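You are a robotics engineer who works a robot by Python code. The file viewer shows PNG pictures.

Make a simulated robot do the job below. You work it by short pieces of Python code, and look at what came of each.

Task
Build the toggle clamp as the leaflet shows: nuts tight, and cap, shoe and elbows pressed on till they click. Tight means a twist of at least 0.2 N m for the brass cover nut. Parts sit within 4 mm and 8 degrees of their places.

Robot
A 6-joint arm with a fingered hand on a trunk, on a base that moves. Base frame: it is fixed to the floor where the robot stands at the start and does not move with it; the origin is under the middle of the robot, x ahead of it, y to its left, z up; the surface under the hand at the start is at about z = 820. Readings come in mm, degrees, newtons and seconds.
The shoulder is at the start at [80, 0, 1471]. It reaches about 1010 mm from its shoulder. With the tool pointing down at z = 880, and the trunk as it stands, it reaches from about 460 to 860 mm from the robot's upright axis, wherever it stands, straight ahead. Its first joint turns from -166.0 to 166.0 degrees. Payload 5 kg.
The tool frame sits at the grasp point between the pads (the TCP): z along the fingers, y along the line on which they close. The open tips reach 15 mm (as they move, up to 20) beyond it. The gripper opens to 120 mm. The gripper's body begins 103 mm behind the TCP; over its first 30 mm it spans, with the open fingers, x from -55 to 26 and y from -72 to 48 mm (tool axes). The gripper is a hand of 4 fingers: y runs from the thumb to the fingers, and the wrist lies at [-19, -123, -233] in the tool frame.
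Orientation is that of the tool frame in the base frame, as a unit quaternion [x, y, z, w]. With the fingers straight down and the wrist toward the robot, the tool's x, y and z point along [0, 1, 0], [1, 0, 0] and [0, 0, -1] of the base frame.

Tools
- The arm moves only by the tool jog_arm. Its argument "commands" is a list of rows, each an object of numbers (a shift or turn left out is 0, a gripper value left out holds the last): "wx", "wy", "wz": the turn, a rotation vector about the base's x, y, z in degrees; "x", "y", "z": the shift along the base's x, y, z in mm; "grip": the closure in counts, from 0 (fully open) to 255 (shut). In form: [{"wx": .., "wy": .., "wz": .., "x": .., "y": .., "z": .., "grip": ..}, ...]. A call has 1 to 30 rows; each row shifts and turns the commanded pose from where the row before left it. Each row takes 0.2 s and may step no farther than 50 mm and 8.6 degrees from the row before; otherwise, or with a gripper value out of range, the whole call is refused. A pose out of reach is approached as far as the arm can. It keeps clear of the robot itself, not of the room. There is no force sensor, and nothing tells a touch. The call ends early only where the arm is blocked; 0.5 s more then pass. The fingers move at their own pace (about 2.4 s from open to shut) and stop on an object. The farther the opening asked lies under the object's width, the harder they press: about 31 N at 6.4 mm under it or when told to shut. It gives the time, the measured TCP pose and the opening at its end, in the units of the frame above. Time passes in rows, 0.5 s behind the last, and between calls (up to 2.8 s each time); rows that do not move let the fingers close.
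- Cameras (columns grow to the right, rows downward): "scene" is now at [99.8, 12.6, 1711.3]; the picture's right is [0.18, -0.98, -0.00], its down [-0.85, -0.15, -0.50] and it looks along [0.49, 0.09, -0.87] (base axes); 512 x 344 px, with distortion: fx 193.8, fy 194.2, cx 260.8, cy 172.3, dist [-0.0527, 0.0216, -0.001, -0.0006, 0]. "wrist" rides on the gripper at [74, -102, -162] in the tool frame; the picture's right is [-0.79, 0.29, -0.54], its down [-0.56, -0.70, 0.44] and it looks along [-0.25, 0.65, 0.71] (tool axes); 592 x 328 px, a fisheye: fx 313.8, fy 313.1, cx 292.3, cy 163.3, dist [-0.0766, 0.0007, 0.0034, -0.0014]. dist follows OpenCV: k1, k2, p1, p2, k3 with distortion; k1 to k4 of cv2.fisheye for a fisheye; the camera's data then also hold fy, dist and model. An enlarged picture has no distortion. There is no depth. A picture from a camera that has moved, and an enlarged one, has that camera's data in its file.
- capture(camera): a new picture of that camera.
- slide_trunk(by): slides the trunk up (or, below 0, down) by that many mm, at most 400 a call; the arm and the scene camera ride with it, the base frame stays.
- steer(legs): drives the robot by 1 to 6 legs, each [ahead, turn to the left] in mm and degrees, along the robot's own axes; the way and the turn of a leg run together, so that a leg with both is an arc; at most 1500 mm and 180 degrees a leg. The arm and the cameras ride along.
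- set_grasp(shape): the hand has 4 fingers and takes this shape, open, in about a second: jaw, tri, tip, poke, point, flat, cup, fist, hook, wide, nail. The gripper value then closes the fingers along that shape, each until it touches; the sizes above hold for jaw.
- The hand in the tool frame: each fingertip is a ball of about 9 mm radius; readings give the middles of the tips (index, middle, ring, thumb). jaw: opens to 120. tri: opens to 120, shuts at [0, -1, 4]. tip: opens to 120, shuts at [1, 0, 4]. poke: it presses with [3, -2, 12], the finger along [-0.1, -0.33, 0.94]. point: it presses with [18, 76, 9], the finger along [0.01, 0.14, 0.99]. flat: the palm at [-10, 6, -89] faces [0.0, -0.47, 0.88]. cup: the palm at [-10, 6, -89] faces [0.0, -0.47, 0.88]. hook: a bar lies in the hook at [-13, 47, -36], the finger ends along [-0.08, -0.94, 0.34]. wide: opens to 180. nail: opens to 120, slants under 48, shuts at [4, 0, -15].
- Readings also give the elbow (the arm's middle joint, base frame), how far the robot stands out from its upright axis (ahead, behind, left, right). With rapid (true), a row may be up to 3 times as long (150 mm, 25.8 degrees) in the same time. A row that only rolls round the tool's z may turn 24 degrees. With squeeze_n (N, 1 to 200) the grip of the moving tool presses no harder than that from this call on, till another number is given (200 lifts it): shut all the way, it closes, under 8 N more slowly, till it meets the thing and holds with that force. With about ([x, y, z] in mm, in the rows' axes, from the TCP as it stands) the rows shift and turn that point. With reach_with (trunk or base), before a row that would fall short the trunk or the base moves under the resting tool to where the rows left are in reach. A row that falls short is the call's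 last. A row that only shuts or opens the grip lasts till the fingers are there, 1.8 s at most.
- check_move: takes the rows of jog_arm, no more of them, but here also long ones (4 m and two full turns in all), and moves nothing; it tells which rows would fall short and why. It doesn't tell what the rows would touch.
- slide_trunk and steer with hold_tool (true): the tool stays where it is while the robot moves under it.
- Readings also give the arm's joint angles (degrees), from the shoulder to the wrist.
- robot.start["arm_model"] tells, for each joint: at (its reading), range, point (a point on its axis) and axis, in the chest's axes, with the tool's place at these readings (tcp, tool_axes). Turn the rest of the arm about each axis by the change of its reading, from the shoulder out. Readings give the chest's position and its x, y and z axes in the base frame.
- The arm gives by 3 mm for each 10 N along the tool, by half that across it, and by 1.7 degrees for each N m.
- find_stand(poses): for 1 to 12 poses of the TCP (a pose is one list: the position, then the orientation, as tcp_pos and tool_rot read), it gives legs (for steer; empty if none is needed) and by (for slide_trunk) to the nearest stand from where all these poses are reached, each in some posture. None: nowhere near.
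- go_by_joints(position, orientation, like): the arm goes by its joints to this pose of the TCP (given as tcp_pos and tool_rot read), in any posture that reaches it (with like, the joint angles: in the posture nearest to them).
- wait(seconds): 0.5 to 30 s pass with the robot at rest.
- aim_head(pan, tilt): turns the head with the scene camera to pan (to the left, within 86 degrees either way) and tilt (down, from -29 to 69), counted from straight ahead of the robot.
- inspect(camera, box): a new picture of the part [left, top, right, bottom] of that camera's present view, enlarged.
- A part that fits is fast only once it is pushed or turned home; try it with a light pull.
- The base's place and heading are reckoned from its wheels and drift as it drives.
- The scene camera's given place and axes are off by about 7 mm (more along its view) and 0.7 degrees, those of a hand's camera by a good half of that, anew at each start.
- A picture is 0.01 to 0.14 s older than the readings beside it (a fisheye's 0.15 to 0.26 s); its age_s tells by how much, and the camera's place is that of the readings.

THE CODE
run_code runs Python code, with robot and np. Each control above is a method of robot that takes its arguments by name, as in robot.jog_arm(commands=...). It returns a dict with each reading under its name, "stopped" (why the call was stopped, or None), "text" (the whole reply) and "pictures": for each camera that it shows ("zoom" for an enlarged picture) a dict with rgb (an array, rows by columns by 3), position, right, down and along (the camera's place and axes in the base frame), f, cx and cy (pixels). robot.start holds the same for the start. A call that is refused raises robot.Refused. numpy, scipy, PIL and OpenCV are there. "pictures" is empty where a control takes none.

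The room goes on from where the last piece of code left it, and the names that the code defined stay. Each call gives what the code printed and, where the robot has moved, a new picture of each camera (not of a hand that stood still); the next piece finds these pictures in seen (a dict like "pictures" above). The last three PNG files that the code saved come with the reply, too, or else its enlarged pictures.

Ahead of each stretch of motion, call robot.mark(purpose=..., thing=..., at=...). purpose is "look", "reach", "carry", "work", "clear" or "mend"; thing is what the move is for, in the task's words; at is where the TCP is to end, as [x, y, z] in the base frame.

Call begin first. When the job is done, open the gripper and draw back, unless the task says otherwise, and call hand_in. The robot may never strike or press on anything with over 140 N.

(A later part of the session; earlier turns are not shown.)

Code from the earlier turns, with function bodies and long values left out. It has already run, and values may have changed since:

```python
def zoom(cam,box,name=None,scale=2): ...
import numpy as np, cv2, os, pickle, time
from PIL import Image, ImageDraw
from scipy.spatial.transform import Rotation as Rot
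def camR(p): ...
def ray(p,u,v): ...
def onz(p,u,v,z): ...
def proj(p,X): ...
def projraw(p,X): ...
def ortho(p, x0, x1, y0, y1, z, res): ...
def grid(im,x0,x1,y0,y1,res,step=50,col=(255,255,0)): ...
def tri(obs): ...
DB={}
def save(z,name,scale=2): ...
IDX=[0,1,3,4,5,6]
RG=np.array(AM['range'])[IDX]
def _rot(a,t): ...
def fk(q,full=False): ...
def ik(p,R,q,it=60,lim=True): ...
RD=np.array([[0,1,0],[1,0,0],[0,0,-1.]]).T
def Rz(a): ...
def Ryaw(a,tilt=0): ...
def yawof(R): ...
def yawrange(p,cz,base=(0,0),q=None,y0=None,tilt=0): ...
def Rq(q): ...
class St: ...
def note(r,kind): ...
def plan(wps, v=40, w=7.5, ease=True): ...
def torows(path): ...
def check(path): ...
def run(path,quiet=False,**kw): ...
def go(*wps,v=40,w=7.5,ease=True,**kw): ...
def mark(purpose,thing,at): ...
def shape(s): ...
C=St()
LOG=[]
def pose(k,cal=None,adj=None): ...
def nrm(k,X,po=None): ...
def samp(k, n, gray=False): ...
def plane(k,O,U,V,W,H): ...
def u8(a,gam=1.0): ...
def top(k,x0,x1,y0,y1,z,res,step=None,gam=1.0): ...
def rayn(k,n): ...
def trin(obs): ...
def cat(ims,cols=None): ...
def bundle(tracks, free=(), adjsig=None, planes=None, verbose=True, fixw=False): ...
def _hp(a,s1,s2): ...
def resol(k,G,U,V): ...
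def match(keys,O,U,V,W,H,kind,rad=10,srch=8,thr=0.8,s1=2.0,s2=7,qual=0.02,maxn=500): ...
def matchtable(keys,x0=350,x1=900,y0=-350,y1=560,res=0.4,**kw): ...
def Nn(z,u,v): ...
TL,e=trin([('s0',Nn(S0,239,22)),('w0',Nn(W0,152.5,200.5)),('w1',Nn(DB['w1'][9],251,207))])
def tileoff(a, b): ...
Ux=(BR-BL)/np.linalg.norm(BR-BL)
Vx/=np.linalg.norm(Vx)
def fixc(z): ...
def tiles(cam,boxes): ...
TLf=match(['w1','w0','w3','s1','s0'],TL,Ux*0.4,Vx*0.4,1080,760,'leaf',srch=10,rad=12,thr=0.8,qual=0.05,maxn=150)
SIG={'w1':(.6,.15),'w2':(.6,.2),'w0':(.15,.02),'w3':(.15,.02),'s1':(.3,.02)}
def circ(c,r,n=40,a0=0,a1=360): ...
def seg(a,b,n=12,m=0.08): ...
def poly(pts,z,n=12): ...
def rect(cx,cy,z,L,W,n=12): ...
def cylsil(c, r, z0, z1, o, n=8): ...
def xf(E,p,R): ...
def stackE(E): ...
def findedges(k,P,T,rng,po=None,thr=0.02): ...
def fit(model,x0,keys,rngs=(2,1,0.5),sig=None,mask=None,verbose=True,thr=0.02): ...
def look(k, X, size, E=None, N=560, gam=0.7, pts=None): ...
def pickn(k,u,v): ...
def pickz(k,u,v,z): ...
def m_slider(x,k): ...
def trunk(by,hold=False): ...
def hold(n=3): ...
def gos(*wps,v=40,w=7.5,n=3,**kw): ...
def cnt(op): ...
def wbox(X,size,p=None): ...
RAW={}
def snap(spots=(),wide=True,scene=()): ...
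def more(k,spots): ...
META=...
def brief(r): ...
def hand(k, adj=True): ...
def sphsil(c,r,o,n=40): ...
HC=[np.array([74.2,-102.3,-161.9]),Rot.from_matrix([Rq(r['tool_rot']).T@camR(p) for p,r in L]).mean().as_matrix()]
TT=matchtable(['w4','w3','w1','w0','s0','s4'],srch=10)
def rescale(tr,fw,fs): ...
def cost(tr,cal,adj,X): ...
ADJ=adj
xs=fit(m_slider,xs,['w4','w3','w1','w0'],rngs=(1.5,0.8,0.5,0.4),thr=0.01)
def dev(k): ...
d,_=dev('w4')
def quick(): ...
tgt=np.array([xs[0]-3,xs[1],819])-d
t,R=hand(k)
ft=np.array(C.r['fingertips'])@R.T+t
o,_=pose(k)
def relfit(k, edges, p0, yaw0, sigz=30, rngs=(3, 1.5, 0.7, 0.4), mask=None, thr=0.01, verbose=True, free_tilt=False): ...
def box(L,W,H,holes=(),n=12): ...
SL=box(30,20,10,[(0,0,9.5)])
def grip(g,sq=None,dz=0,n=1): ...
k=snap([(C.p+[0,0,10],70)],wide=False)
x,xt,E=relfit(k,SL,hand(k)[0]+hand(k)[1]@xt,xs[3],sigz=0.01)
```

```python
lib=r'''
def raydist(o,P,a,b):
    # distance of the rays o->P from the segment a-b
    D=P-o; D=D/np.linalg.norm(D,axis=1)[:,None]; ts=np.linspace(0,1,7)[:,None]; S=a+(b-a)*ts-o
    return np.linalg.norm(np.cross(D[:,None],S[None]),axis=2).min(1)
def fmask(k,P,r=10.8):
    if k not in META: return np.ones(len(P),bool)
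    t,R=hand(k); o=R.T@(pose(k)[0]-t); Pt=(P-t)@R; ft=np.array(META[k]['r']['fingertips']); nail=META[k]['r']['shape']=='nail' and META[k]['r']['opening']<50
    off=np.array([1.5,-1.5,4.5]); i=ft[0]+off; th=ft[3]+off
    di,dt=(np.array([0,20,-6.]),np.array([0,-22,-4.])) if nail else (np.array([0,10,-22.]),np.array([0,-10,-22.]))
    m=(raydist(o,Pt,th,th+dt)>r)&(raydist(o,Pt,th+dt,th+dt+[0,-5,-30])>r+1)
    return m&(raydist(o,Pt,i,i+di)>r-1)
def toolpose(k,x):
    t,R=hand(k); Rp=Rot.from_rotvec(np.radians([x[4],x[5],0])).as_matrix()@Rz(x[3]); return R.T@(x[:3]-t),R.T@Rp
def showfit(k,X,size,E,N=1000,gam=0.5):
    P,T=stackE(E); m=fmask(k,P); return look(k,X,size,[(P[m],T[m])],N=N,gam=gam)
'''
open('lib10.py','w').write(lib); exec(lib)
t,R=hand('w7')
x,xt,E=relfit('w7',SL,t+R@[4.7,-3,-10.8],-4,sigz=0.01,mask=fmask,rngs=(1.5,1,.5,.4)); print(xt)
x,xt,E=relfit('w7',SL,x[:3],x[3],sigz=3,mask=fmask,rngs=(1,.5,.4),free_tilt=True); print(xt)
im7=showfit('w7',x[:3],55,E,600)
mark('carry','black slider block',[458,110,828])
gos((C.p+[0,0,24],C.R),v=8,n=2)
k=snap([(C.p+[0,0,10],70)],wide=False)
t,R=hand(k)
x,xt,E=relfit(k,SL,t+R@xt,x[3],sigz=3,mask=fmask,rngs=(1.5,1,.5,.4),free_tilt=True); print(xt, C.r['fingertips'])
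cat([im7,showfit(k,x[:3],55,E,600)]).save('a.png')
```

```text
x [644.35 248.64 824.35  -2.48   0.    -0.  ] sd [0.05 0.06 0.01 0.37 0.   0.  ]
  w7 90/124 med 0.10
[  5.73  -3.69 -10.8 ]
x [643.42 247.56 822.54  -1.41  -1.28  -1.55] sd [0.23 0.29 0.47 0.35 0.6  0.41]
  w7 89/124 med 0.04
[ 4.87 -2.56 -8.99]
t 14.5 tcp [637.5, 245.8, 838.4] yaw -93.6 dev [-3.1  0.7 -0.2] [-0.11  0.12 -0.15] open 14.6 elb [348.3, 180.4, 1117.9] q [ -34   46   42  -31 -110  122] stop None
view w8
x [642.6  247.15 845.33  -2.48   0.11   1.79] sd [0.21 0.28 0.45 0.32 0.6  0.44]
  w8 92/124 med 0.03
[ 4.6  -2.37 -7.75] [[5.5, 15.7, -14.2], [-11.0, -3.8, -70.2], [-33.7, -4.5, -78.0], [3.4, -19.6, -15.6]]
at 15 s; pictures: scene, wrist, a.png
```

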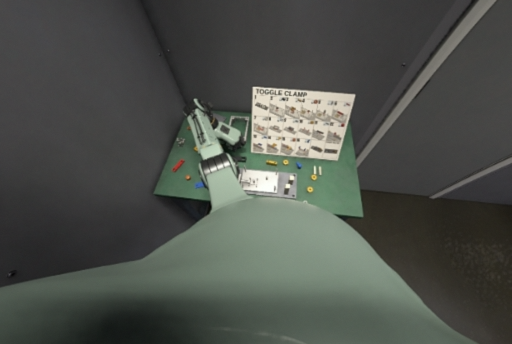

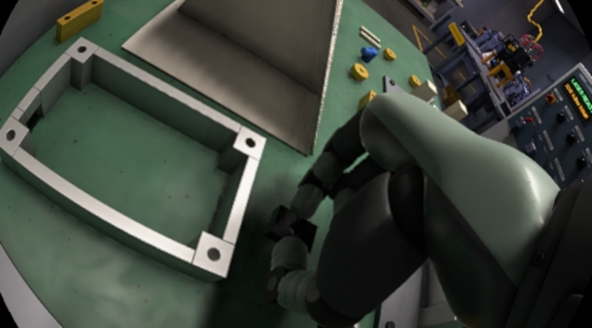

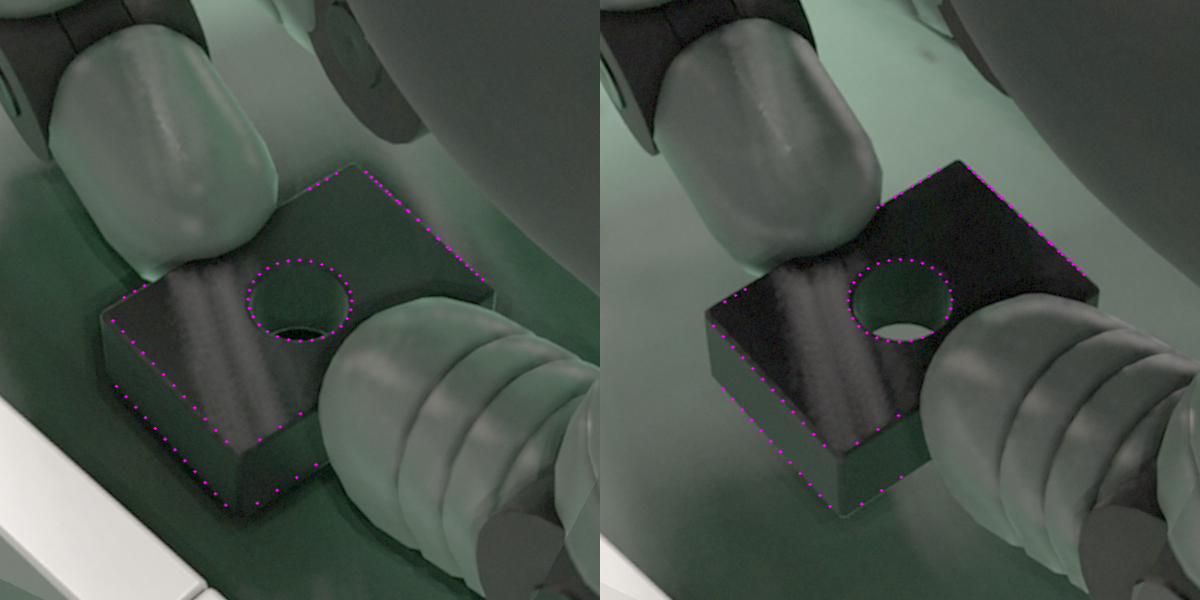

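```python
pa=plan([([625,230,890],Ryaw(-80)),([540,165,905],Ryaw(-35)),([460,108,890],Ryaw(2.7))],v=35,w=7.5); print(check(pa))
r=run(pa+[pa[-1]]*3); quick()
k=snap([(C.p+[0,0,5],70),([458,112,835],80),([490,60,835],80),([512,161,850],80),([520,20,850],80),([450,185,870],80)])
save(DB[k][4],'a.png'); save(DB[k][6],'b.png')
```

```text
would fall short: row 2, 3 (row 2: joint 5 at its end (1 is at the shoulder); short by 14.0 mm and 3.0 degrees; another posture of the arm reaches the last pose; with reach_with the robot looks for a place from which the rows are in reach)
fingertips at the last pose, as now bent (base frame): [[473.0, 114.0, 904.0], [456.0, 97.0, 960.0], [455.0, 75.0, 968.0], [438.0, 110.0, 906.0]]
t 15.6 tcp [631.6, 237.0, 867.8] yaw -85.2 dev [171.6 129.  -22.2] [ -0.27   0.08 -87.89] open 14.6 elb [316.8, 164.7, 1083.8] q [ -34   40   60  -35 -115  109] stop None
  hand [629.49 236.51 868.13] dev [169.49 128.51 -21.87] [ -0.19   0.09 -87.86] tips [5.5, 15.7, -14.2] [3.4, -19.6, -15.6]
view w9
at 16 s; pictures: scene, wrist, a.png, b.png
```

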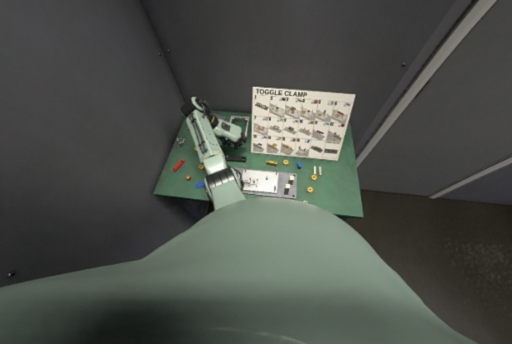

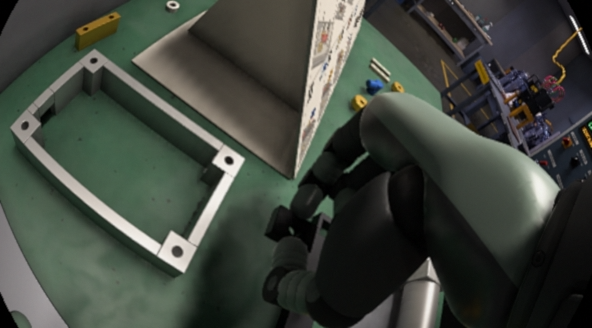

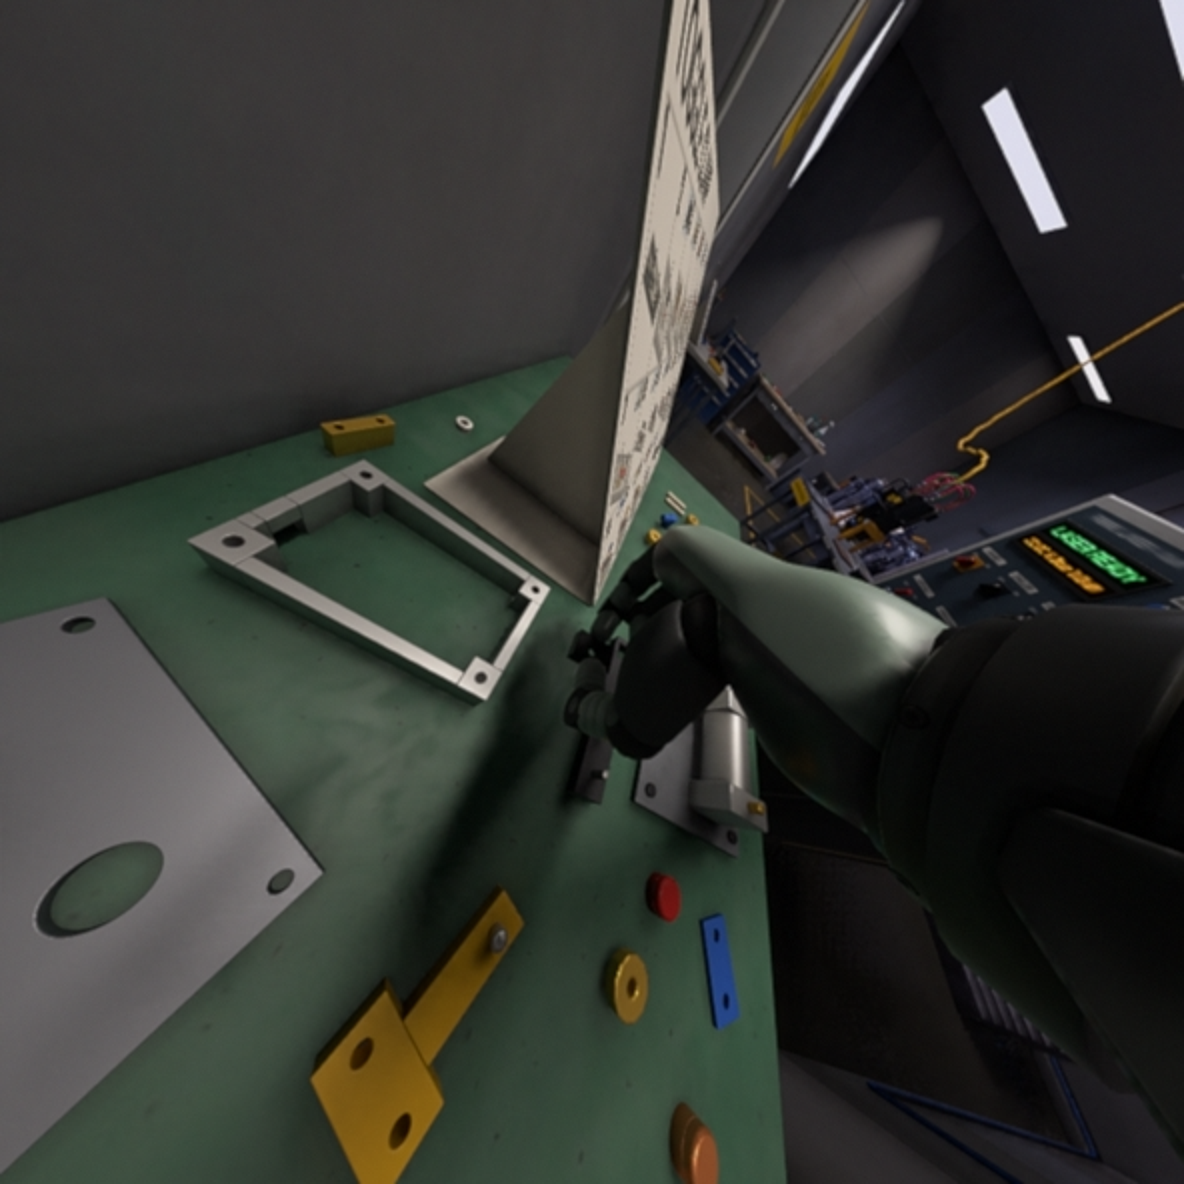

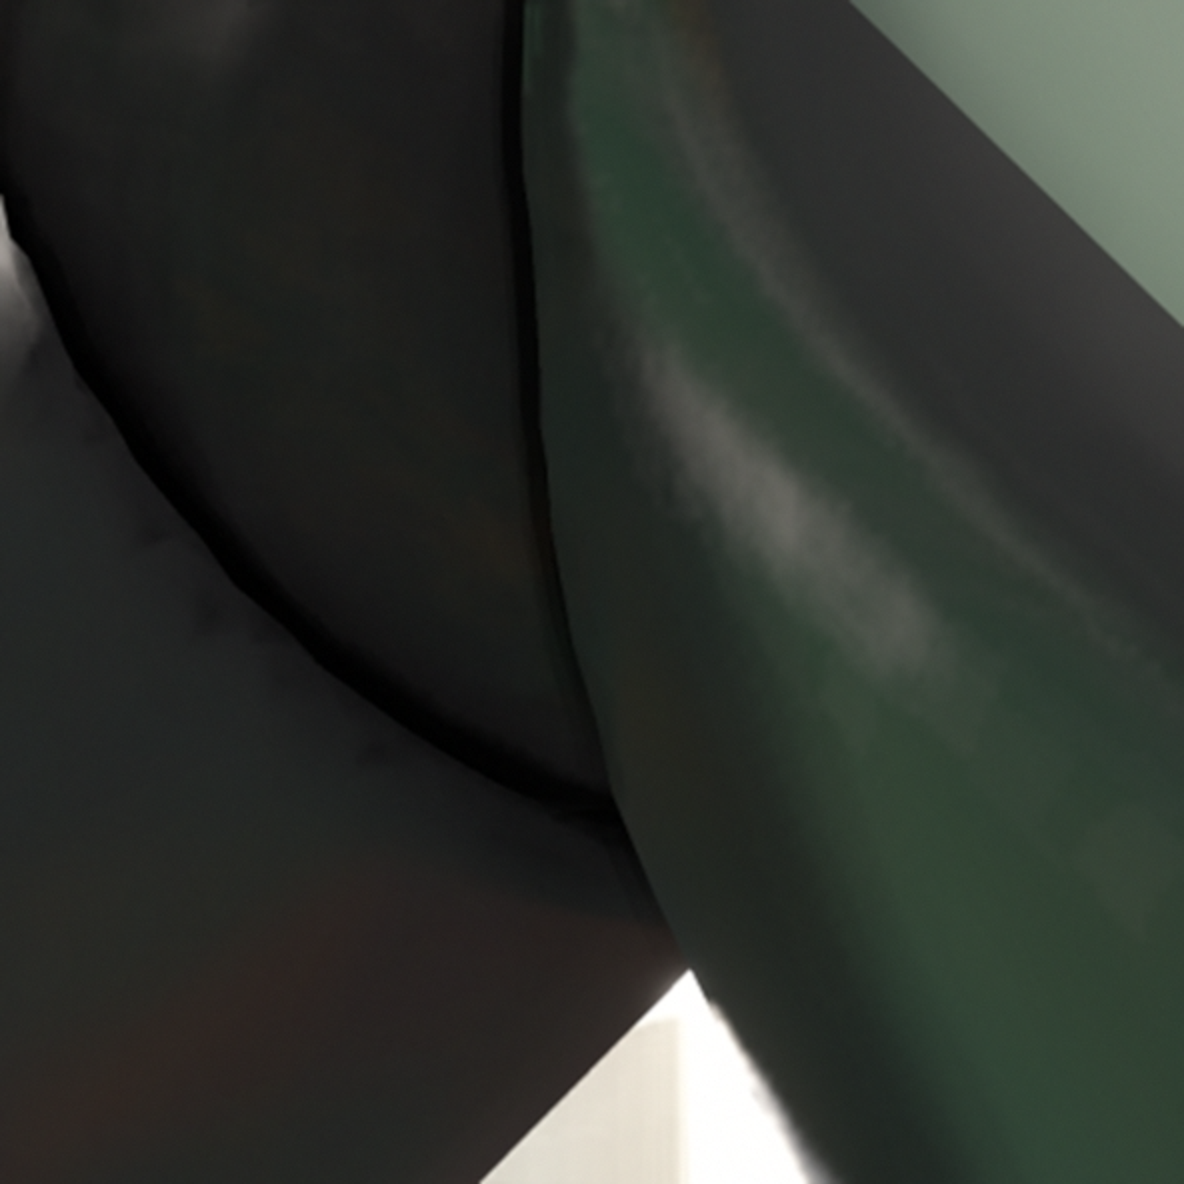

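```python
print(C.r['text'])
lib=r'''
def qnow(): return np.array(C.r['joint angles'])[IDX]
def sim(path,verbose=False,cz=None,q=None):
    # my own IK along a path; returns joint list and worst margins
    q=qnow() if q is None else q; T=fk(q); ch=np.array(C.r['chest position'],float); Rc=np.array(C.r['chest axes']).T
    if cz is not None: ch[2]=cz
    out=[]
    for p,R,g in path:
        q,e=ik(Rc.T@(p-ch),Rc.T@R,q,it=40); out.append(np.r_[q,e])
    out=np.array(out); marg=np.minimum(out[:,:6]-RG[:,0],RG[:,1]-out[:,:6]).min(0)
    if verbose: print('margins',np.round(marg,1),'err %.2f'%out[:,6].max(),'max step',np.round(np.abs(np.diff(out[:,:6],axis=0)).max(0),1) if len(out)>1 else '')
    return out
def sync():
    p=robot.capture(camera='wrist')['pictures']['wrist']; R=camR(p)@HC[1].T; t=p['position']-R@HC[0]
    C.p=(t+np.array(C.r['tcp_pos']))/2-OFF; C.R=Rot.from_matrix([R,Rq(C.r['tool_rot'])]).mean().as_matrix()
def run(path,quiet=False,chk=True,**kw):
    if chk:
        o=sim(path)
        if o[:,6].max()>0.5: sim(path,True); raise RuntimeError('my IK: out of reach at row %d'%np.argmax(o[:,6]>0.5))
    for i in range(0,len(path),30):
        pa=path[i:i+30]; rows=torows(pa)
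        if chk:
            tx=robot.check_move(commands=rows)['text']
            if 'every row is in reach' not in tx: raise RuntimeError(tx)
        r=robot.jog_arm(commands=rows,**kw)
        C.p,C.R,C.g=pa[-1][0].copy(),pa[-1][1].copy(),pa[-1][2]; note(r,'jog')
        if not quiet: brief(r)
        if r['stopped'] or 'short' in r['text'] or np.linalg.norm(np.array(r['tcp_pos'])-C.p)>25:
            print(r['text']); raise RuntimeError('stopped: '+str(r['stopped']))
    return r
'''
open('lib11.py','w').write(lib); exec(lib)
OFF=np.array([-2.3,0.4,0.0])
sync(); print(C.p,yawof(C.R)); 
print(robot.check_move(commands=[dict(x=0,y=0,z=0)])['text'])
print(hand('w9')[0]+np.array(C.r['fingertips'])@hand('w9')[1].T)
META['w9']['p']=C.p.copy(); META['w9']['R']=C.R.copy()
pa=plan([([612,220,885],Ryaw(-55)),([540,165,905],Ryaw(-25)),([460,108,890],Ryaw(2.7))],v=35,w=7.5); sim(pa,True); print(check(pa))
```

```text
t: 15.6
tcp_pos: [631.6, 237.0, 867.8]
tool_rot: [0.999, 0.042, -0.002, 0.001]
opening: 14.6
shape: nail
fingertips: [[5.5, 15.7, -14.2], [-11.0, -3.8, -70.2], [-33.7, -4.5, -78.0], [3.4, -19.6, -15.6]]
joint angles: [-34.4, 39.9, 0.0, 59.5, -35.2, -115.2, 108.6]
elbow: [316.8, 164.7, 1083.8]
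out of reach, approached as far as the arm can: row 2 (row 2: joint 5 at its end (1 is at the shoulder); short by 12.0 mm and 2.0 degrees)
joints allow a turn about the tool's z of: [0.0, -240.0]
trunk travel left (down, up): [-650.0, 190.0]
robot x, y, heading: [1.7, -0.5, 0.2]
stands out: [712.0, 296.0, 423.0, 338.0]
chest position: [0.6, 1.6, 1371.6]
chest axes: [[1.0, 0.0, -0.0003], [0.0, 1.0, -0.0003], [0.0003, 0.0003, 1.0]]
head pan, tilt: [10.3, 60.0]
[632.85 236.36 867.97] -85.17346977816732
every row is in reach
fingertips at the last pose, as now bent (base frame): [[637.0, 222.0, 883.0], [619.0, 238.0, 939.0], [597.0, 238.0, 947.0], [632.0, 256.0, 885.0]]
[[636.34 221.35 882.33]
 [618.43 239.46 938.36]
 [595.77 238.25 946.24]
 [631.28 256.35 883.7 ]]
margins [129.1  56.   12.8 124.5   0.4  67.6] err 0.01 max step [3.6 4.8 8.2 5.9 3.3 8.1]
every row is in reach
fingertips at the last pose, as now bent (base frame): [[473.0, 113.0, 905.0], [455.0, 96.0, 961.0], [455.0, 74.0, 969.0], [438.0, 110.0, 907.0]]
at 16 s; pictures: scene, wrist
```

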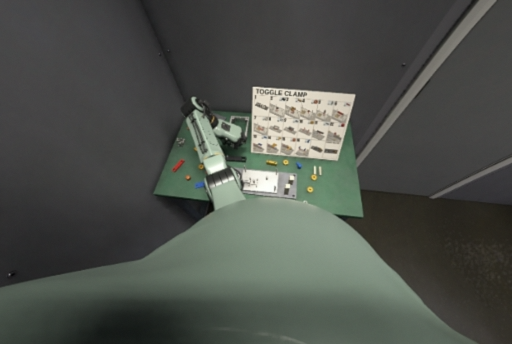

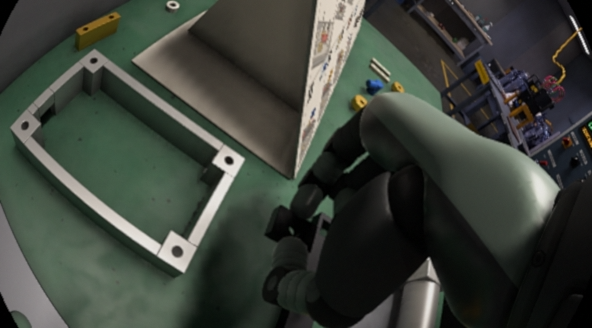

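```python
r=run(pa+[pa[-1]]*3); quick()
k=snap([(C.p+[0,0,5],70),([458,112,835],80),([490,60,835],80),([512,161,850],80),([520,20,850],80),([450,185,870],80)])
save(DB[k][4],'a.png'); save(DB[k][2],'b.png')
```

```text
t 19.1 tcp [458.5, 107.0, 891.2] yaw 2.5 dev [-1.5 -1.   1.2] [ 0.32  0.01 -0.19] open 14.6 elb [48.6, -10.4, 966.0] q [-18 -10 135  -9 -88  12] stop None
  hand [458.4  107.42 890.68] dev [-1.6  -0.58  0.68] [ 0.36 -0.06 -0.05] tips [5.5, 15.7, -14.2] [3.4, -19.6, -15.6]
view w10
at 19 s; pictures: scene, wrist, a.png, b.png
```

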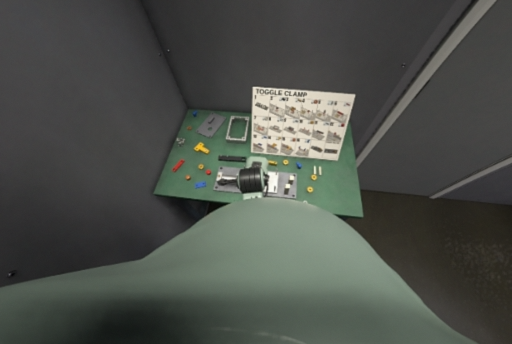

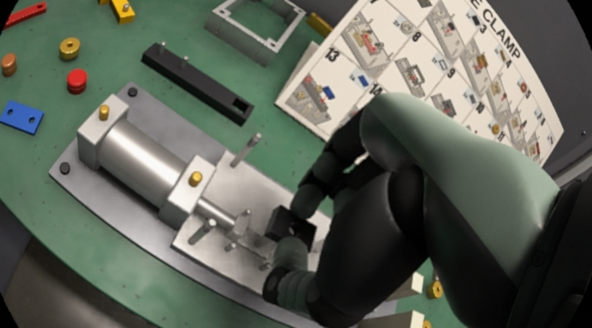

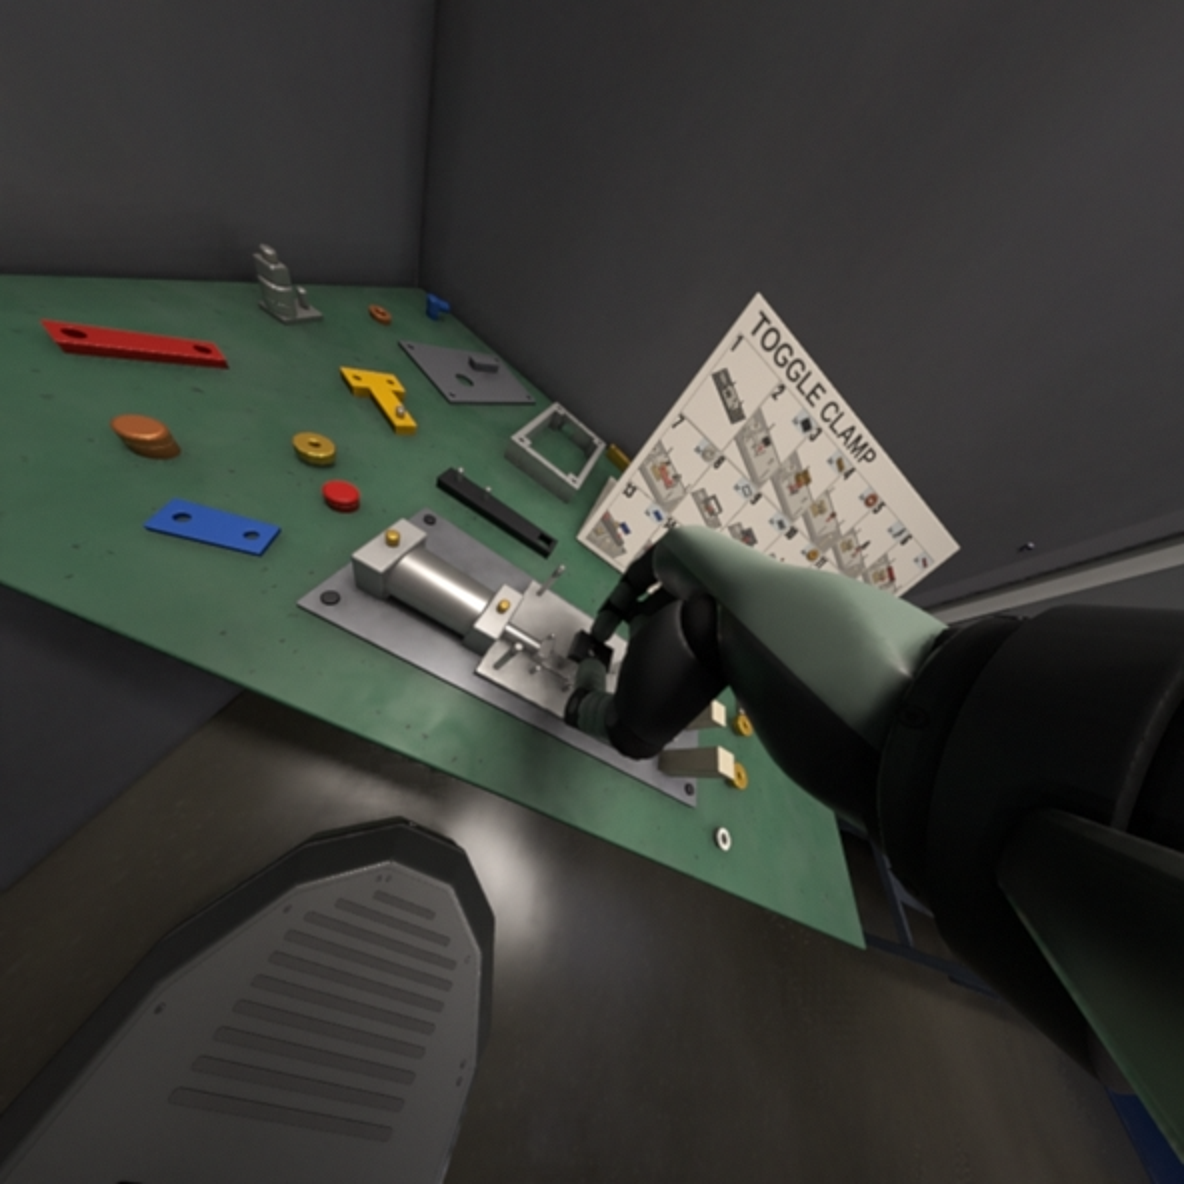

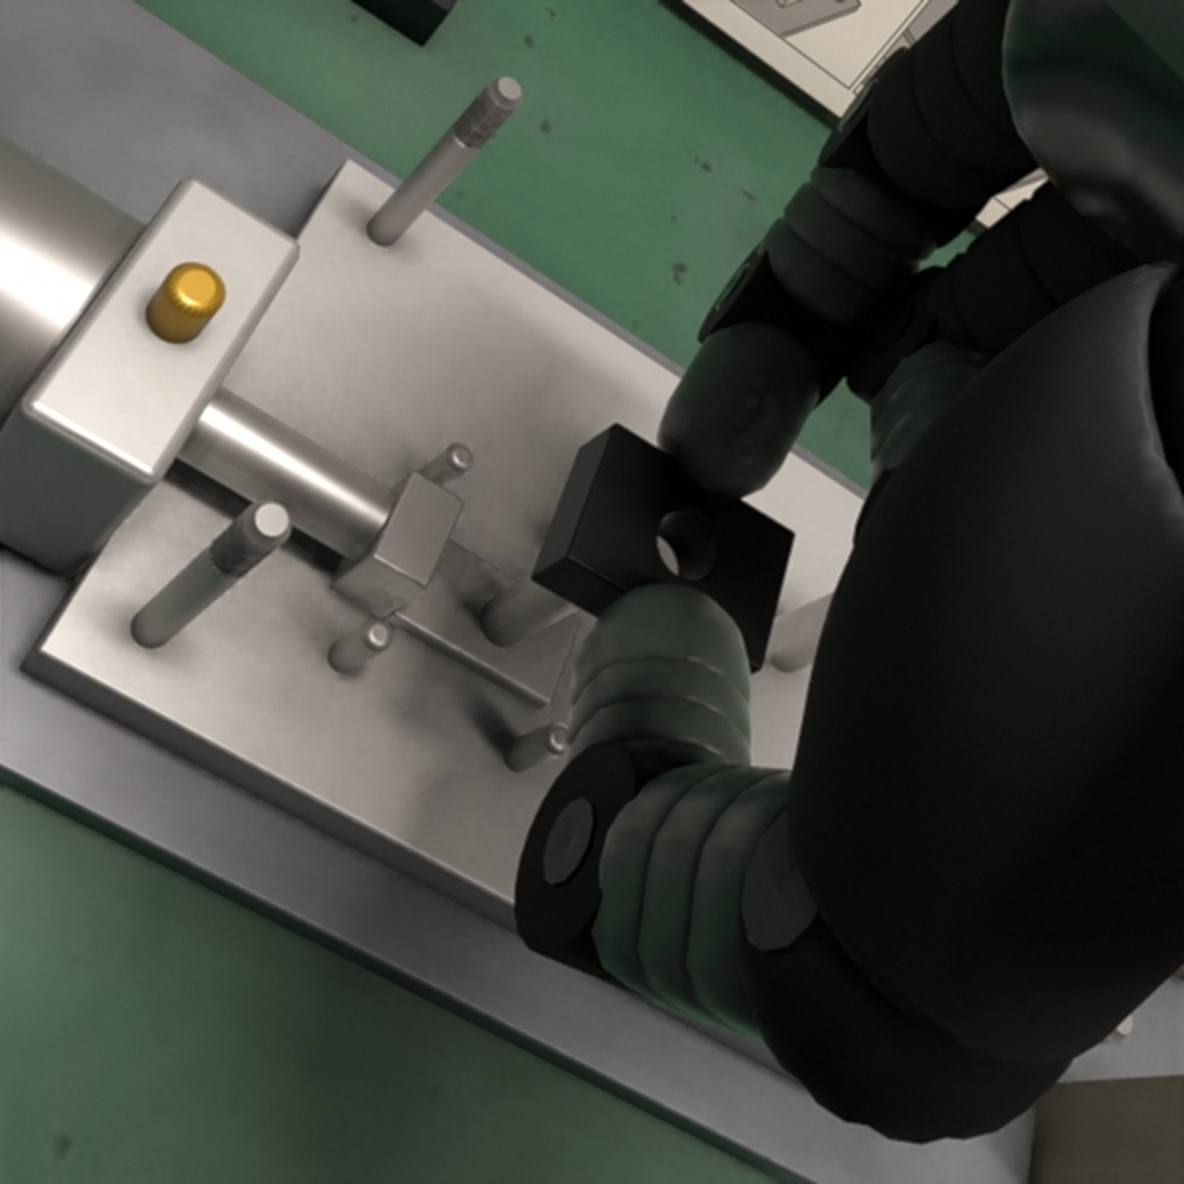

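```python
def fuse(k,r):
    p=DB[k][0]
    if p.get('fused'): return
    R=Rq(r['tool_rot']); o2=np.array(r['tcp_pos'])+R@HC[0]; R2=R@HC[1]
    o=(np.array(p['position'])+o2)/2; Rm=Rot.from_matrix([camR(p),R2]).mean().as_matrix()
    p.update(position0=p['position'],R0=camR(p),position=o,right=Rm[:,0],down=Rm[:,1],along=Rm[:,2],fused=True)
META['w0']=dict(r=robot.start); META['w1']=dict(r=LOG[1]['r'])
ks=['w0','w1','w3','w4','w5','w6','w7','w8','w9','w10']
tt=np.array([Rq(META[k]['r']['tool_rot']).T@(DB[k][0]['position']-np.array(META[k]['r']['tcp_pos'])) for k in ks]); print(tt.mean(0),tt.std(0))
rr=Rot.from_matrix([Rq(META[k]['r']['tool_rot']).T@camR(DB[k][0]) for k in ks]); HC[1]=rr.mean().as_matrix(); print(np.degrees((rr*rr.mean().inv()).as_rotvec()).std(0))
for k in ks: fuse(k,META[k]['r'])
for k in ('w5','w6','w7'): ADJ.pop(k,None)
allk=['w0','w1','w3','w4','w9','w10','s0','s1','s4']
for k in allk: SIG[k]=(.6,.08) if k[0]=='w' else (.3,.02)
SIG['w1']=(.8,.12)
cal,adj,zt,X=bundle(TT+TLf,free=allk,adjsig=SIG,verbose=False); CAL=cal;ADJ=adj;ZT=zt
t0=time.time()
TT=matchtable(['w10','w9','w4','w3','w1','w0','s0','s4'],srch=12); print(len(TT))
TLf=match(['w10','w1','w0','w3','s1','s0','s4'],TL,Ux*0.4,Vx*0.4,1080,760,'leaf',srch=12,rad=12,thr=0.8,qual=0.05,maxn=100); print(len(TLf))
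cal,adj,zt,X=bundle(TT+TLf,free=allk,adjsig=SIG); CAL=cal;ADJ=adj;ZT=zt; print(time.time()-t0)
```

```text
[  73.75 -102.08 -161.91] [1.14 0.63 0.59]
[0.06 0.05 0.09]
163
291
w [-0.66 -4.47  0.11  0.2  -0.07  0.17] sd [1.41 1.16 1.58 0.06 0.06 0.08]
s [ 3.1   4.4   5.45 -0.71 -0.32  0.88] sd [1.13 1.4  2.11 0.03 0.05 0.09]
zt 816.41 sd 2.43 cost 670.6
s0 379 med 0.058 [-0.07 -0.02 -0.05  0.01 -0.   -0.01]
s1 164 med 0.034 [ 0.13  0.01 -0.06 -0.01  0.    0.  ]
s4 80 med 0.058 [-0.06  0.01  0.09 -0.   -0.    0.  ]
w0 179 med 0.034 [ 0.36  0.07 -0.71  0.05  0.1  -0.05]
w1 252 med 0.034 [ 0.41 -1.47  0.58  0.06  0.02  0.1 ]
w10 80 med 0.066 [-0.54  0.57 -0.2   0.01 -0.15  0.12]
w3 104 med 0.050 [-0.05  0.2   0.09 -0.08  0.03 -0.09]
w4 26 med 0.072 [ 0.42 -0.51 -0.44 -0.05  0.01 -0.1 ]
w9 34 med 0.073 [-0.42  0.53  0.98  0.13  0.03  0.07]
34.94172430038452
at 19 s; pictures: none, as the robot has not moved
```

```python
cat([look(k,[478,95,840],190,N=700,gam=0.8) for k in ('w10','w1','w0','s0')],2).save('a.png')
```

```text
at 19 s; pictures: a.png
```

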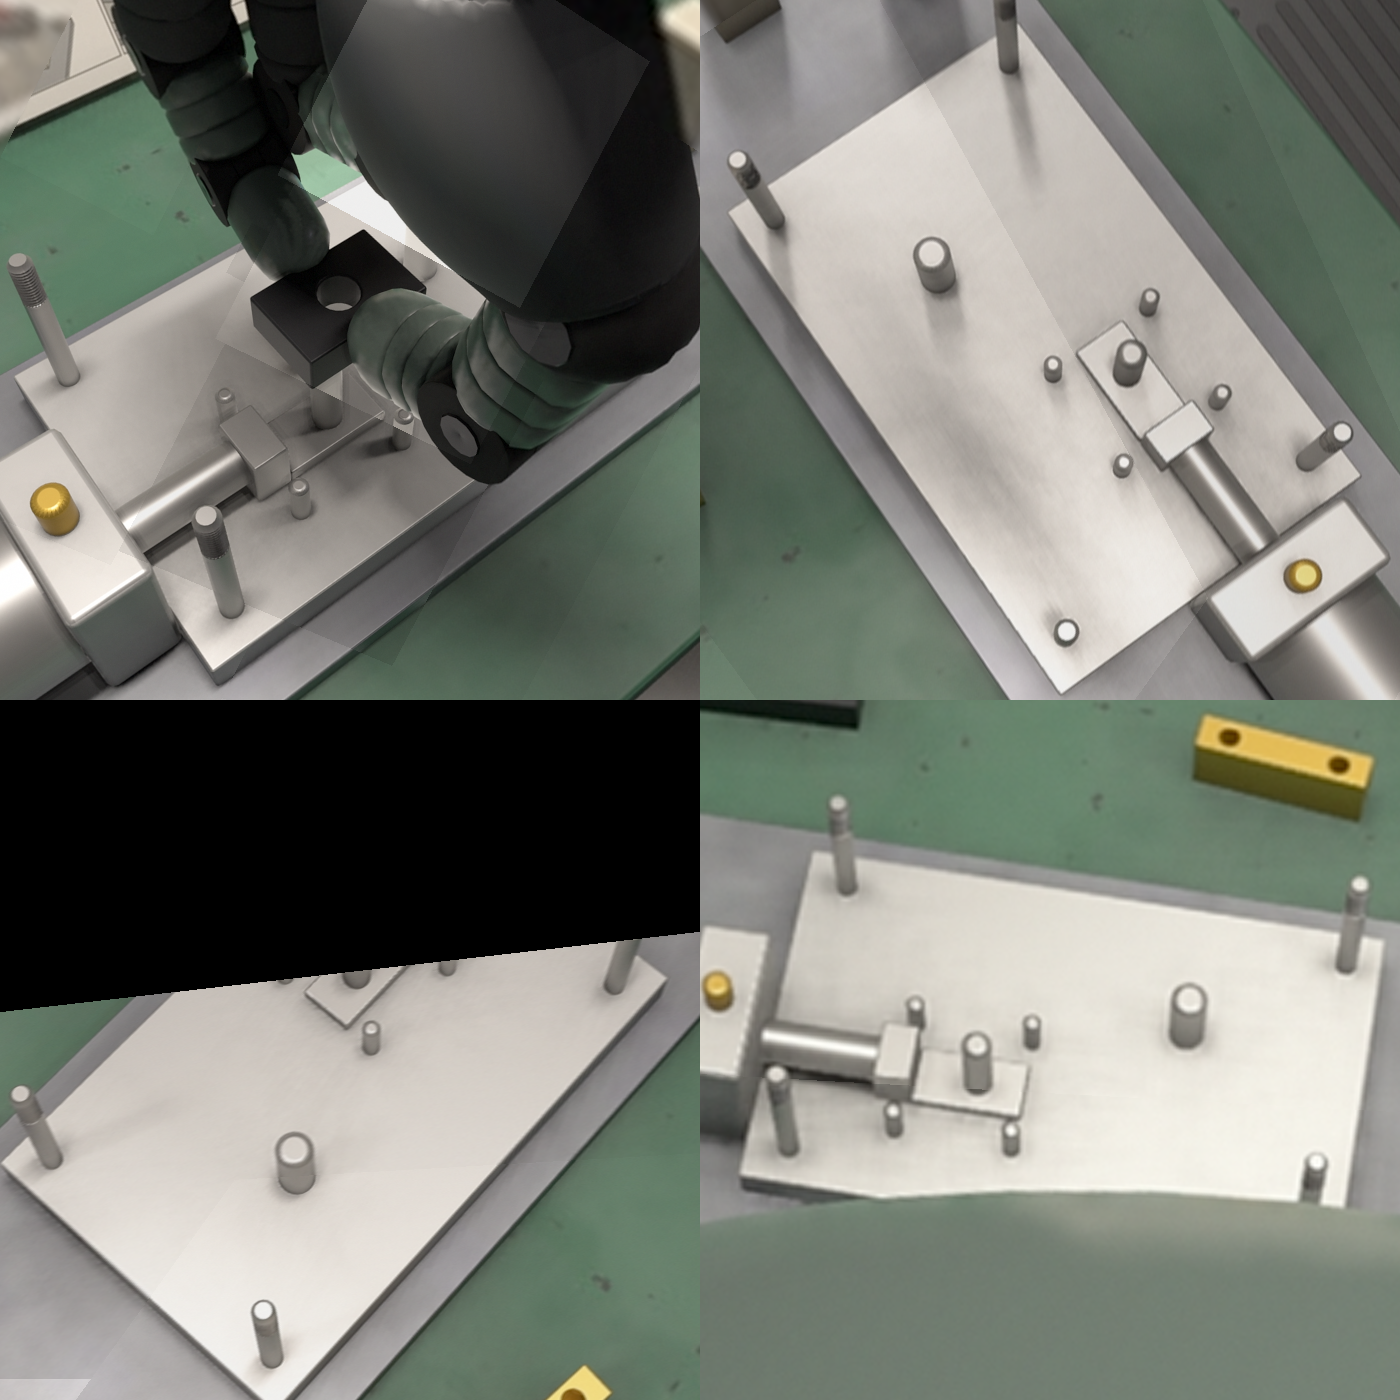

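```python
PK={'sFL':{'w10':(20,260),'w1':(366,632),'s0':(138,102)},'sNL':{'w10':(206,517),'w1':(643,432),'s0':(77,374)},
'sFR':{'w1':(38,160),'w0':(263,610),'s0':(659,184)},'sNR':{'w0':(20,395),'s0':(616,462)},
'piv':{'w1':(231,250),'w0':(294,447),'s0':(489,294)},'dFL':{'w10':(225,396),'w1':(424,463),'s0':(215,303)},'dNL':{'w10':(299,485),'w1':(521,393),'s0':(192,409)},
'dFR':{'w1':(352,364),'w0':(371,327),'s0':(332,321)},'dNR':{'w10':(403,416),'w1':(450,297),'s0':(311,428)},'pin':{'w1':(431,350),'s0':(276,343)},
'port':{'w10':(49,494),'w1':(604,576),'s0':(16,281)},'pNL':{'w10':(215,670),'w1':(660,475),'s0':(41,478)},'pFL':{'w10':(15,378),'w1':(361,694),'w0':(666,278),'s0':(112,152)},
'pFR':{'w1':(29,212),'s0':(684,240)},'pNR':{'w1':(313,18),'w0':(3,463)},
'cl1':{'w10':(254,465),'w1':(514,427),'s0':(174,380)},'cb':{'w10':(72,622),'w1':(687,556)},'tongue':{'w1':(377,356),'w0':(347,327),'s0':(329,364)}}
PX={}
for n,d in PK.items():
    X,e=trin([(k,pickn(k,*uv)) for k,uv in d.items()]); PX[n]=X; print(n,X,e)
a=np.degrees(np.arctan2(*(PX['pFL']-PX['pFR'])[[0,1]]*[-1,1])); print(a)
for n,X in PX.items(): print(n,Rz(a).T@(X-[*PX['piv'][:2],ZT]))
```

```text
sFL [515.85 161.15 885.1 ] [0.41 0.27 0.29]
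sNL [435.65 157.36 885.43] [0.24 0.18 0.4 ]
sFR [522.47  21.72 885.37] [0.1  0.05 0.08]
sNR [442.72  17.61 884.86] [0.11 0.11]
piv [492.61  60.05 861.27] [0.34 0.28 0.16]
dFL [479.02 132.55 849.25] [0.29 0.11 0.31]
dNL [447.32 130.9  849.83] [0.31 0.1  0.25]
dFR [480.64 100.52 850.41] [0.13 0.12 0.11]
dNR [448.87  99.05 849.5 ] [0.31 0.08 0.38]
pin [463.8  111.37 867.08] [0.25 0.25]
port [461.14 180.48 878.38] [0.28 0.12 0.18]
pNL [425.33 168.08 834.79] [0.3  0.25 0.23]
pFL [524.34 173.52 835.59] [0.16 0.1  0.09 0.13]
pFR [532.23  12.67 836.24] [0.26 0.26]
pNR [434.94   7.5  839.29] [0.38 0.38]
cl1 [454.56 137.53 853.25] [1.19 0.16 1.26]
cb [439.35 188.1  867.32] [0.13 0.13]
tongue [472.68  99.82 838.97] [0.54 0.3  0.41]
2.8054745878399654
sFL [28.16 99.84 68.69]
sNL [-52.14  99.98  69.02]
sFR [ 27.95 -39.75  68.96]
sNR [-51.91 -39.95  68.45]
piv [ 0.    0.   44.86]
dFL [-10.03  73.07  32.84]
dNL [-41.77  72.98  33.42]
dFR [-9.98 41.01 34.  ]
dNR [-41.78  41.1   33.09]
pin [-26.26  52.67  50.67]
port [-25.54 121.82  61.96]
pNL [-61.92 111.19  18.38]
pFL [ 37.25 111.78  19.18]
pFR [ 37.25 -49.26  19.83]
pNR [-60.18 -49.67  22.88]
cl1 [-34.22  79.25  36.84]
cb [-46.93 130.5   50.91]
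tongue [-17.96  40.7   22.56]
at 19 s; pictures: none, as the robot has not moved
```

```python
def pinE(c,r,rt,z0,z1,ch,o,n=8): return [circ([c[0],c[1],z1],rt,16)]+cylsil(c,r,z0+1.5,z1-ch,o,n)
def baseE(d,o):
    zp=d['zp']; E=[]
    for c in ((28,100),(-52,100),(28,-40),(-52,-40)): E+=[circ([c[0],c[1],d['zs']],d['rst'],16)]+cylsil(c,d['rs'],zp+2,d['zs']-17,o,8)
    for c in ((-10,73),(-42,73),(-10,41),(-42,41)): E+=pinE((c[0],c[1]+d['dy']),d['rd'],d['rdt'],zp,d['zd'],2.5,o,5)
    E+=pinE((0,0),d['rp'],d['rpt'],zp,d['zv'],3,o)+pinE((-26,d['yp']),d['rq'],d['rqt'],zp+4,d['zq'],3,o)
    E+=poly([(d['x0'],d['y0']),(d['x1'],d['y0']),(d['x1'],d['y1']),(d['x0'],d['y1'])],zp,20)
    E+=[circ([-26,d['yo'],d['zo']],d['rot'],16)]
    return E
D0=dict(zp=19,zs=69,rst=2.3,rs=3,dy=0,rd=2.5,rdt=1.5,zd=33,rp=5,rpt=3.5,zv=45,yp=52.6,rq=4,rqt=2.7,zq=50.7,x0=-62,x1=38,y0=-50,y1=112,yo=122,zo=62,rot=2.7)
def mb(x,k):
    d=dict(zip(D0,x[3:])); R=Rz(x[2]); p=np.array([x[0],x[1],ZT]); return xf(baseE(d,R.T@(pose(k)[0]-p)),p,R)
def handmask(k,P):
    # hidden by the thumb's bulk (fixed in the wrist picture) or the fingers
    if k[0]!='w': return np.ones(len(P),bool)
    return fmask(k,P)&bulk(k,P)
BULK=np.array([(372,92),(420,95),(500,150),(592,170),(592,420),(420,420),(330,335),(308,315),(314,260),(325,225),(321,212),(327,195),(334,183),(322,150),(330,133),(358,110)],np.float32)
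def bulk(k,P):
    n=nrm(k,P); r=np.linalg.norm(n,axis=1); th=np.arctan(r); kk=RAW['wrist']['dist']; td=th*(1+kk[0]*th**2+kk[1]*th**4+kk[2]*th**6+kk[3]*th**8)
    uv=n*(td/r)[:,None]*[313.8,313.1]+[292.3,163.3]
    return np.array([cv2.pointPolygonTest(BULK,(float(u),float(v)),False)<0 for u,v in uv])
META['w0']['r']=dict(META['w0']['r'])
xb=fit(mb,[492.6,60.05,2.8]+list(D0.values()),['w10','w1','w0','s0','s2'],rngs=(1.2,0.7,0.5),sig=[5,5,1]+[1.5]*len(D0),mask=handmask)
print(dict(zip(D0,np.round(xb[3:],2).tolist())))
cat([look('w10',[470,125,850],120,mb(xb,'w10'),N=700,gam=0.8),look('w1',[470,100,850],120,mb(xb,'w1'),N=700,gam=0.8)],2).save('a.png')
```

```text
x [492.57  60.07   2.81  19.7   69.17   1.99   2.92  -0.06   2.44   1.34  33.28   4.91   4.21  44.09  52.89   3.91   3.02  51.25 -61.6   37.67 -49.64
 111.6  122.21  62.79   2.94] sd [0.02 0.02 0.02 0.09 0.08 0.03 0.03 0.04 0.03 0.03 0.11 0.06 0.08 0.26 0.06 0.05 0.12 0.38 0.05 0.05 0.07 0.06 0.12 0.21 0.08]
  w10 194/392 med 0.06; w1 380/392 med 0.06; w0 185/392 med 0.08; s0 366/392 med 0.13; s2 356/392 med 0.23
{'zp': 19.7, 'zs': 69.17, 'rst': 1.99, 'rs': 2.92, 'dy': -0.06, 'rd': 2.44, 'rdt': 1.34, 'zd': 33.28, 'rp': 4.91, 'rpt': 4.21, 'zv': 44.09, 'yp': 52.89, 'rq': 3.91, 'rqt': 3.02, 'zq': 51.25, 'x0': -61.6, 'x1': 37.67, 'y0': -49.64, 'y1': 111.6, 'yo': 122.21, 'zo': 62.79, 'rot': 2.94}
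at 19 s; pictures: a.png
```

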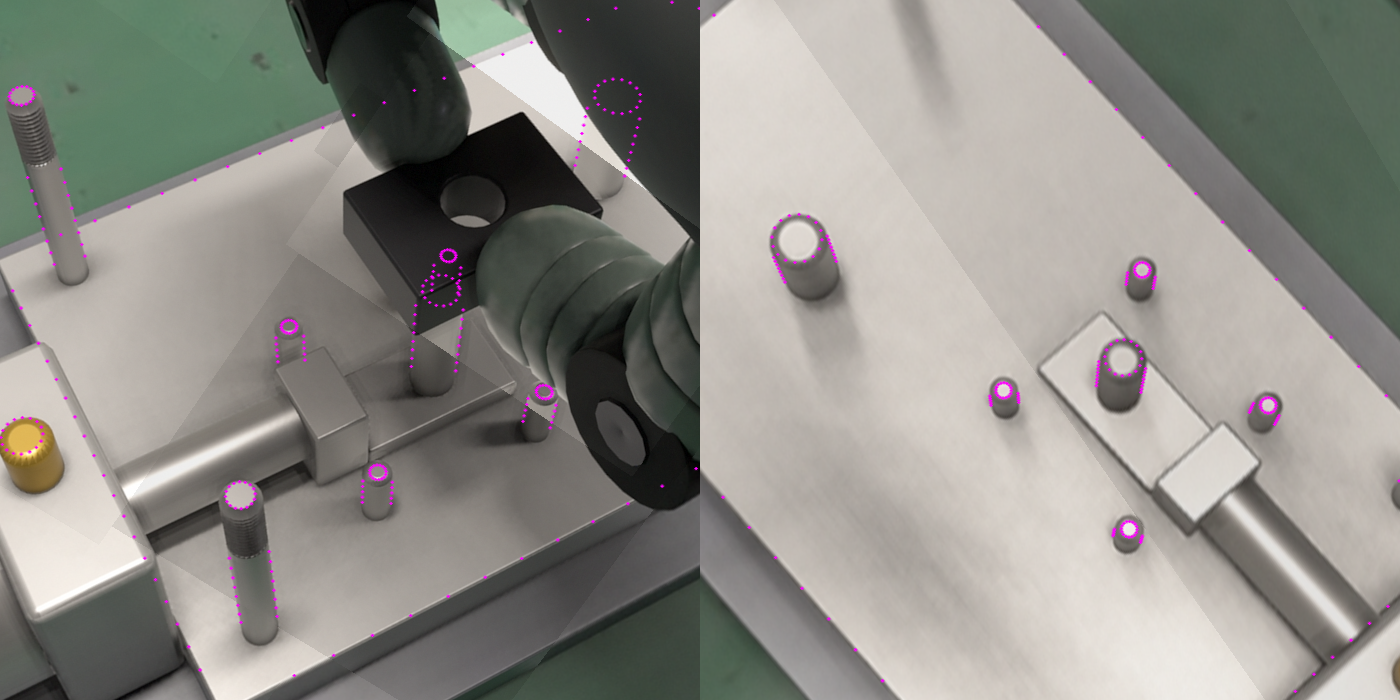

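```python
BD=dict(zip(D0,xb[3:])); BD.update(rpt=3.3,zv=45.0,rqt=2.5,zq=51.2,rot=2.5,zo=63)
BP=np.array([xb[0],xb[1],ZT]); BR_=Rz(xb[2]); BYAW=xb[2]
lib=r'''
def W(p): return np.asarray(p,float)@BR_.T+BP
def Lc(P): return (np.asarray(P,float)-BP)@BR_
def reg(k,edges,mask=None,rngs=(2.5,1.2,0.6,0.4),sig=(1.0,0.12),verbose=True,x0=None):
    # corrects view k's pose so that the map's edges (base-local frame) fall on the picture
    ADJ.pop(k,None); o,R=pose(k); E=xf(edges(Lc(o)),BP,BR_); P,T=stackE(E)
    def m(x,kk):
        Q=Rot.from_rotvec(np.radians(x[3:])).as_matrix(); return [((P-o-x[:3])@Q+o,T@Q)]
    x=fit(m,np.zeros(6) if x0 is None else x0,[k],rngs=rngs,sig=[sig[0]]*3+[sig[1]]*3,mask=mask or handmask,verbose=verbose); ADJ[k]=x; return E
def inhand(k,edges,pt,Rt,sigz=0.01,tilt=True,rngs=(1.5,0.8,0.5,0.35),mask=None,thr=0.01):
    # pose of the held part, started from its pose in the tool frame
    t,R=hand(k); Rp=R@Rt; yaw=np.degrees(np.arctan2(Rp[1,0],Rp[0,0])); tl=np.degrees(Rot.from_matrix(Rp@Rz(yaw).T).as_rotvec())
    def Rof(x): return Rot.from_rotvec(np.radians([x[4],x[5],0])).as_matrix()@Rz(x[3])
    def m(x,kk):
        Q=Rof(x); o=Q.T@(pose(kk)[0]-x[:3]); return xf(edges(o),x[:3],Q)
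    x=fit(m,[*(t+R@pt),yaw,tl[0],tl[1]],[k],rngs=rngs,sig=[30,30,sigz,30]+([10,10] if tilt else [.001,.001]),mask=mask or handmask,thr=thr)
    pt,Rt=toolpose(k,x); print('  tool',pt,'local',Lc(x[:3]),'yaw %.2f'%(x[3]-BYAW),'tilt',x[4:]); return x,pt,Rt,m(x,k)
def showfit(k,X,size,E,N=1000,gam=0.6):
    P,T=stackE(E); m=handmask(k,P); return look(k,X,size,[(P[m],T[m])],N=N,gam=gam)
'''
open('lib12.py','w').write(lib); exec(lib)
BE=lambda o: baseE(BD,o)
ADJ['w7']=ADJ['w8']=ADJ['w6']=ADJ['w4']
x6,_,_=relfit('w6',SL,hand('w6')[0]+hand('w6')[1]@[4.7,0.6,-10.8],-4,sigz=5,mask=fmask,rngs=(1.5,1,.5,.4)); print('w6 free depth',_ if 0 else toolpose('w6',x6)[0])
xs=fit(m_slider,xs,['w4','w3','w1','w0'],rngs=(1.5,0.8,0.5,0.4),thr=0.01)
E=reg('w10',BE); print('hand local',Lc(hand('w10')[0]),'map-cmd',hand('w10')[0]-C.p)
Rt=RD.T@Rz(90)
x,pt,Rt,Es=inhand('w10',SL,np.array([5.1,-3.1,-9.0]),Rt,sigz=3)
x,pt,Rt,Es=inhand('w10',SL,np.array([5.1,-3.1,-9.0]),Rt)
Image.fromarray(showfit('w10',W([-26,60,50]),100,E+Es)).save('a.png')
```

```text
x [641.9  241.64 824.98  -3.48   0.    -0.  ] sd [0.22 0.26 0.4  0.32 0.   0.  ]
  w6 114/124 med 0.09
w6 free depth [  3.91   2.57 -10.61]
x [643.21 243.54 826.29  -3.54  29.82  20.13   9.34] sd [0.03 0.03 0.06 0.21 0.07 0.07 0.06]
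  w4 84/88 med 0.10; w3 88/88 med 0.04; w1 88/88 med 0.20; w0 88/88 med 0.15
x [-0.31  0.62 -0.18 -0.01 -0.1   0.1 ] sd [0.2  0.24 0.21 0.06 0.06 0.04]
  w10 187/392 med 0.05
hand local [-31.62  49.54  74.54] map-cmd [-1.45  0.    0.95]
x [457.77 111.82 898.19  92.19  -1.79   4.08] sd [0.28 0.17 0.42 0.34 0.42 0.59]
  w10 89/124 med 0.04
  tool [ 3.89 -0.58 -7.22] local [-32.22  53.39  81.78] yaw 89.38 tilt [-1.79  4.08]
x [456.56 112.5  899.97  90.65  -0.22   5.94] sd [0.06 0.05 0.01 0.35 0.34 0.54]
  w10 91/124 med 0.07
  tool [ 4.64 -1.75 -9.  ] local [-33.39  54.14  83.56] yaw 87.84 tilt [-0.22  5.94]
at 19 s; pictures: a.png
```

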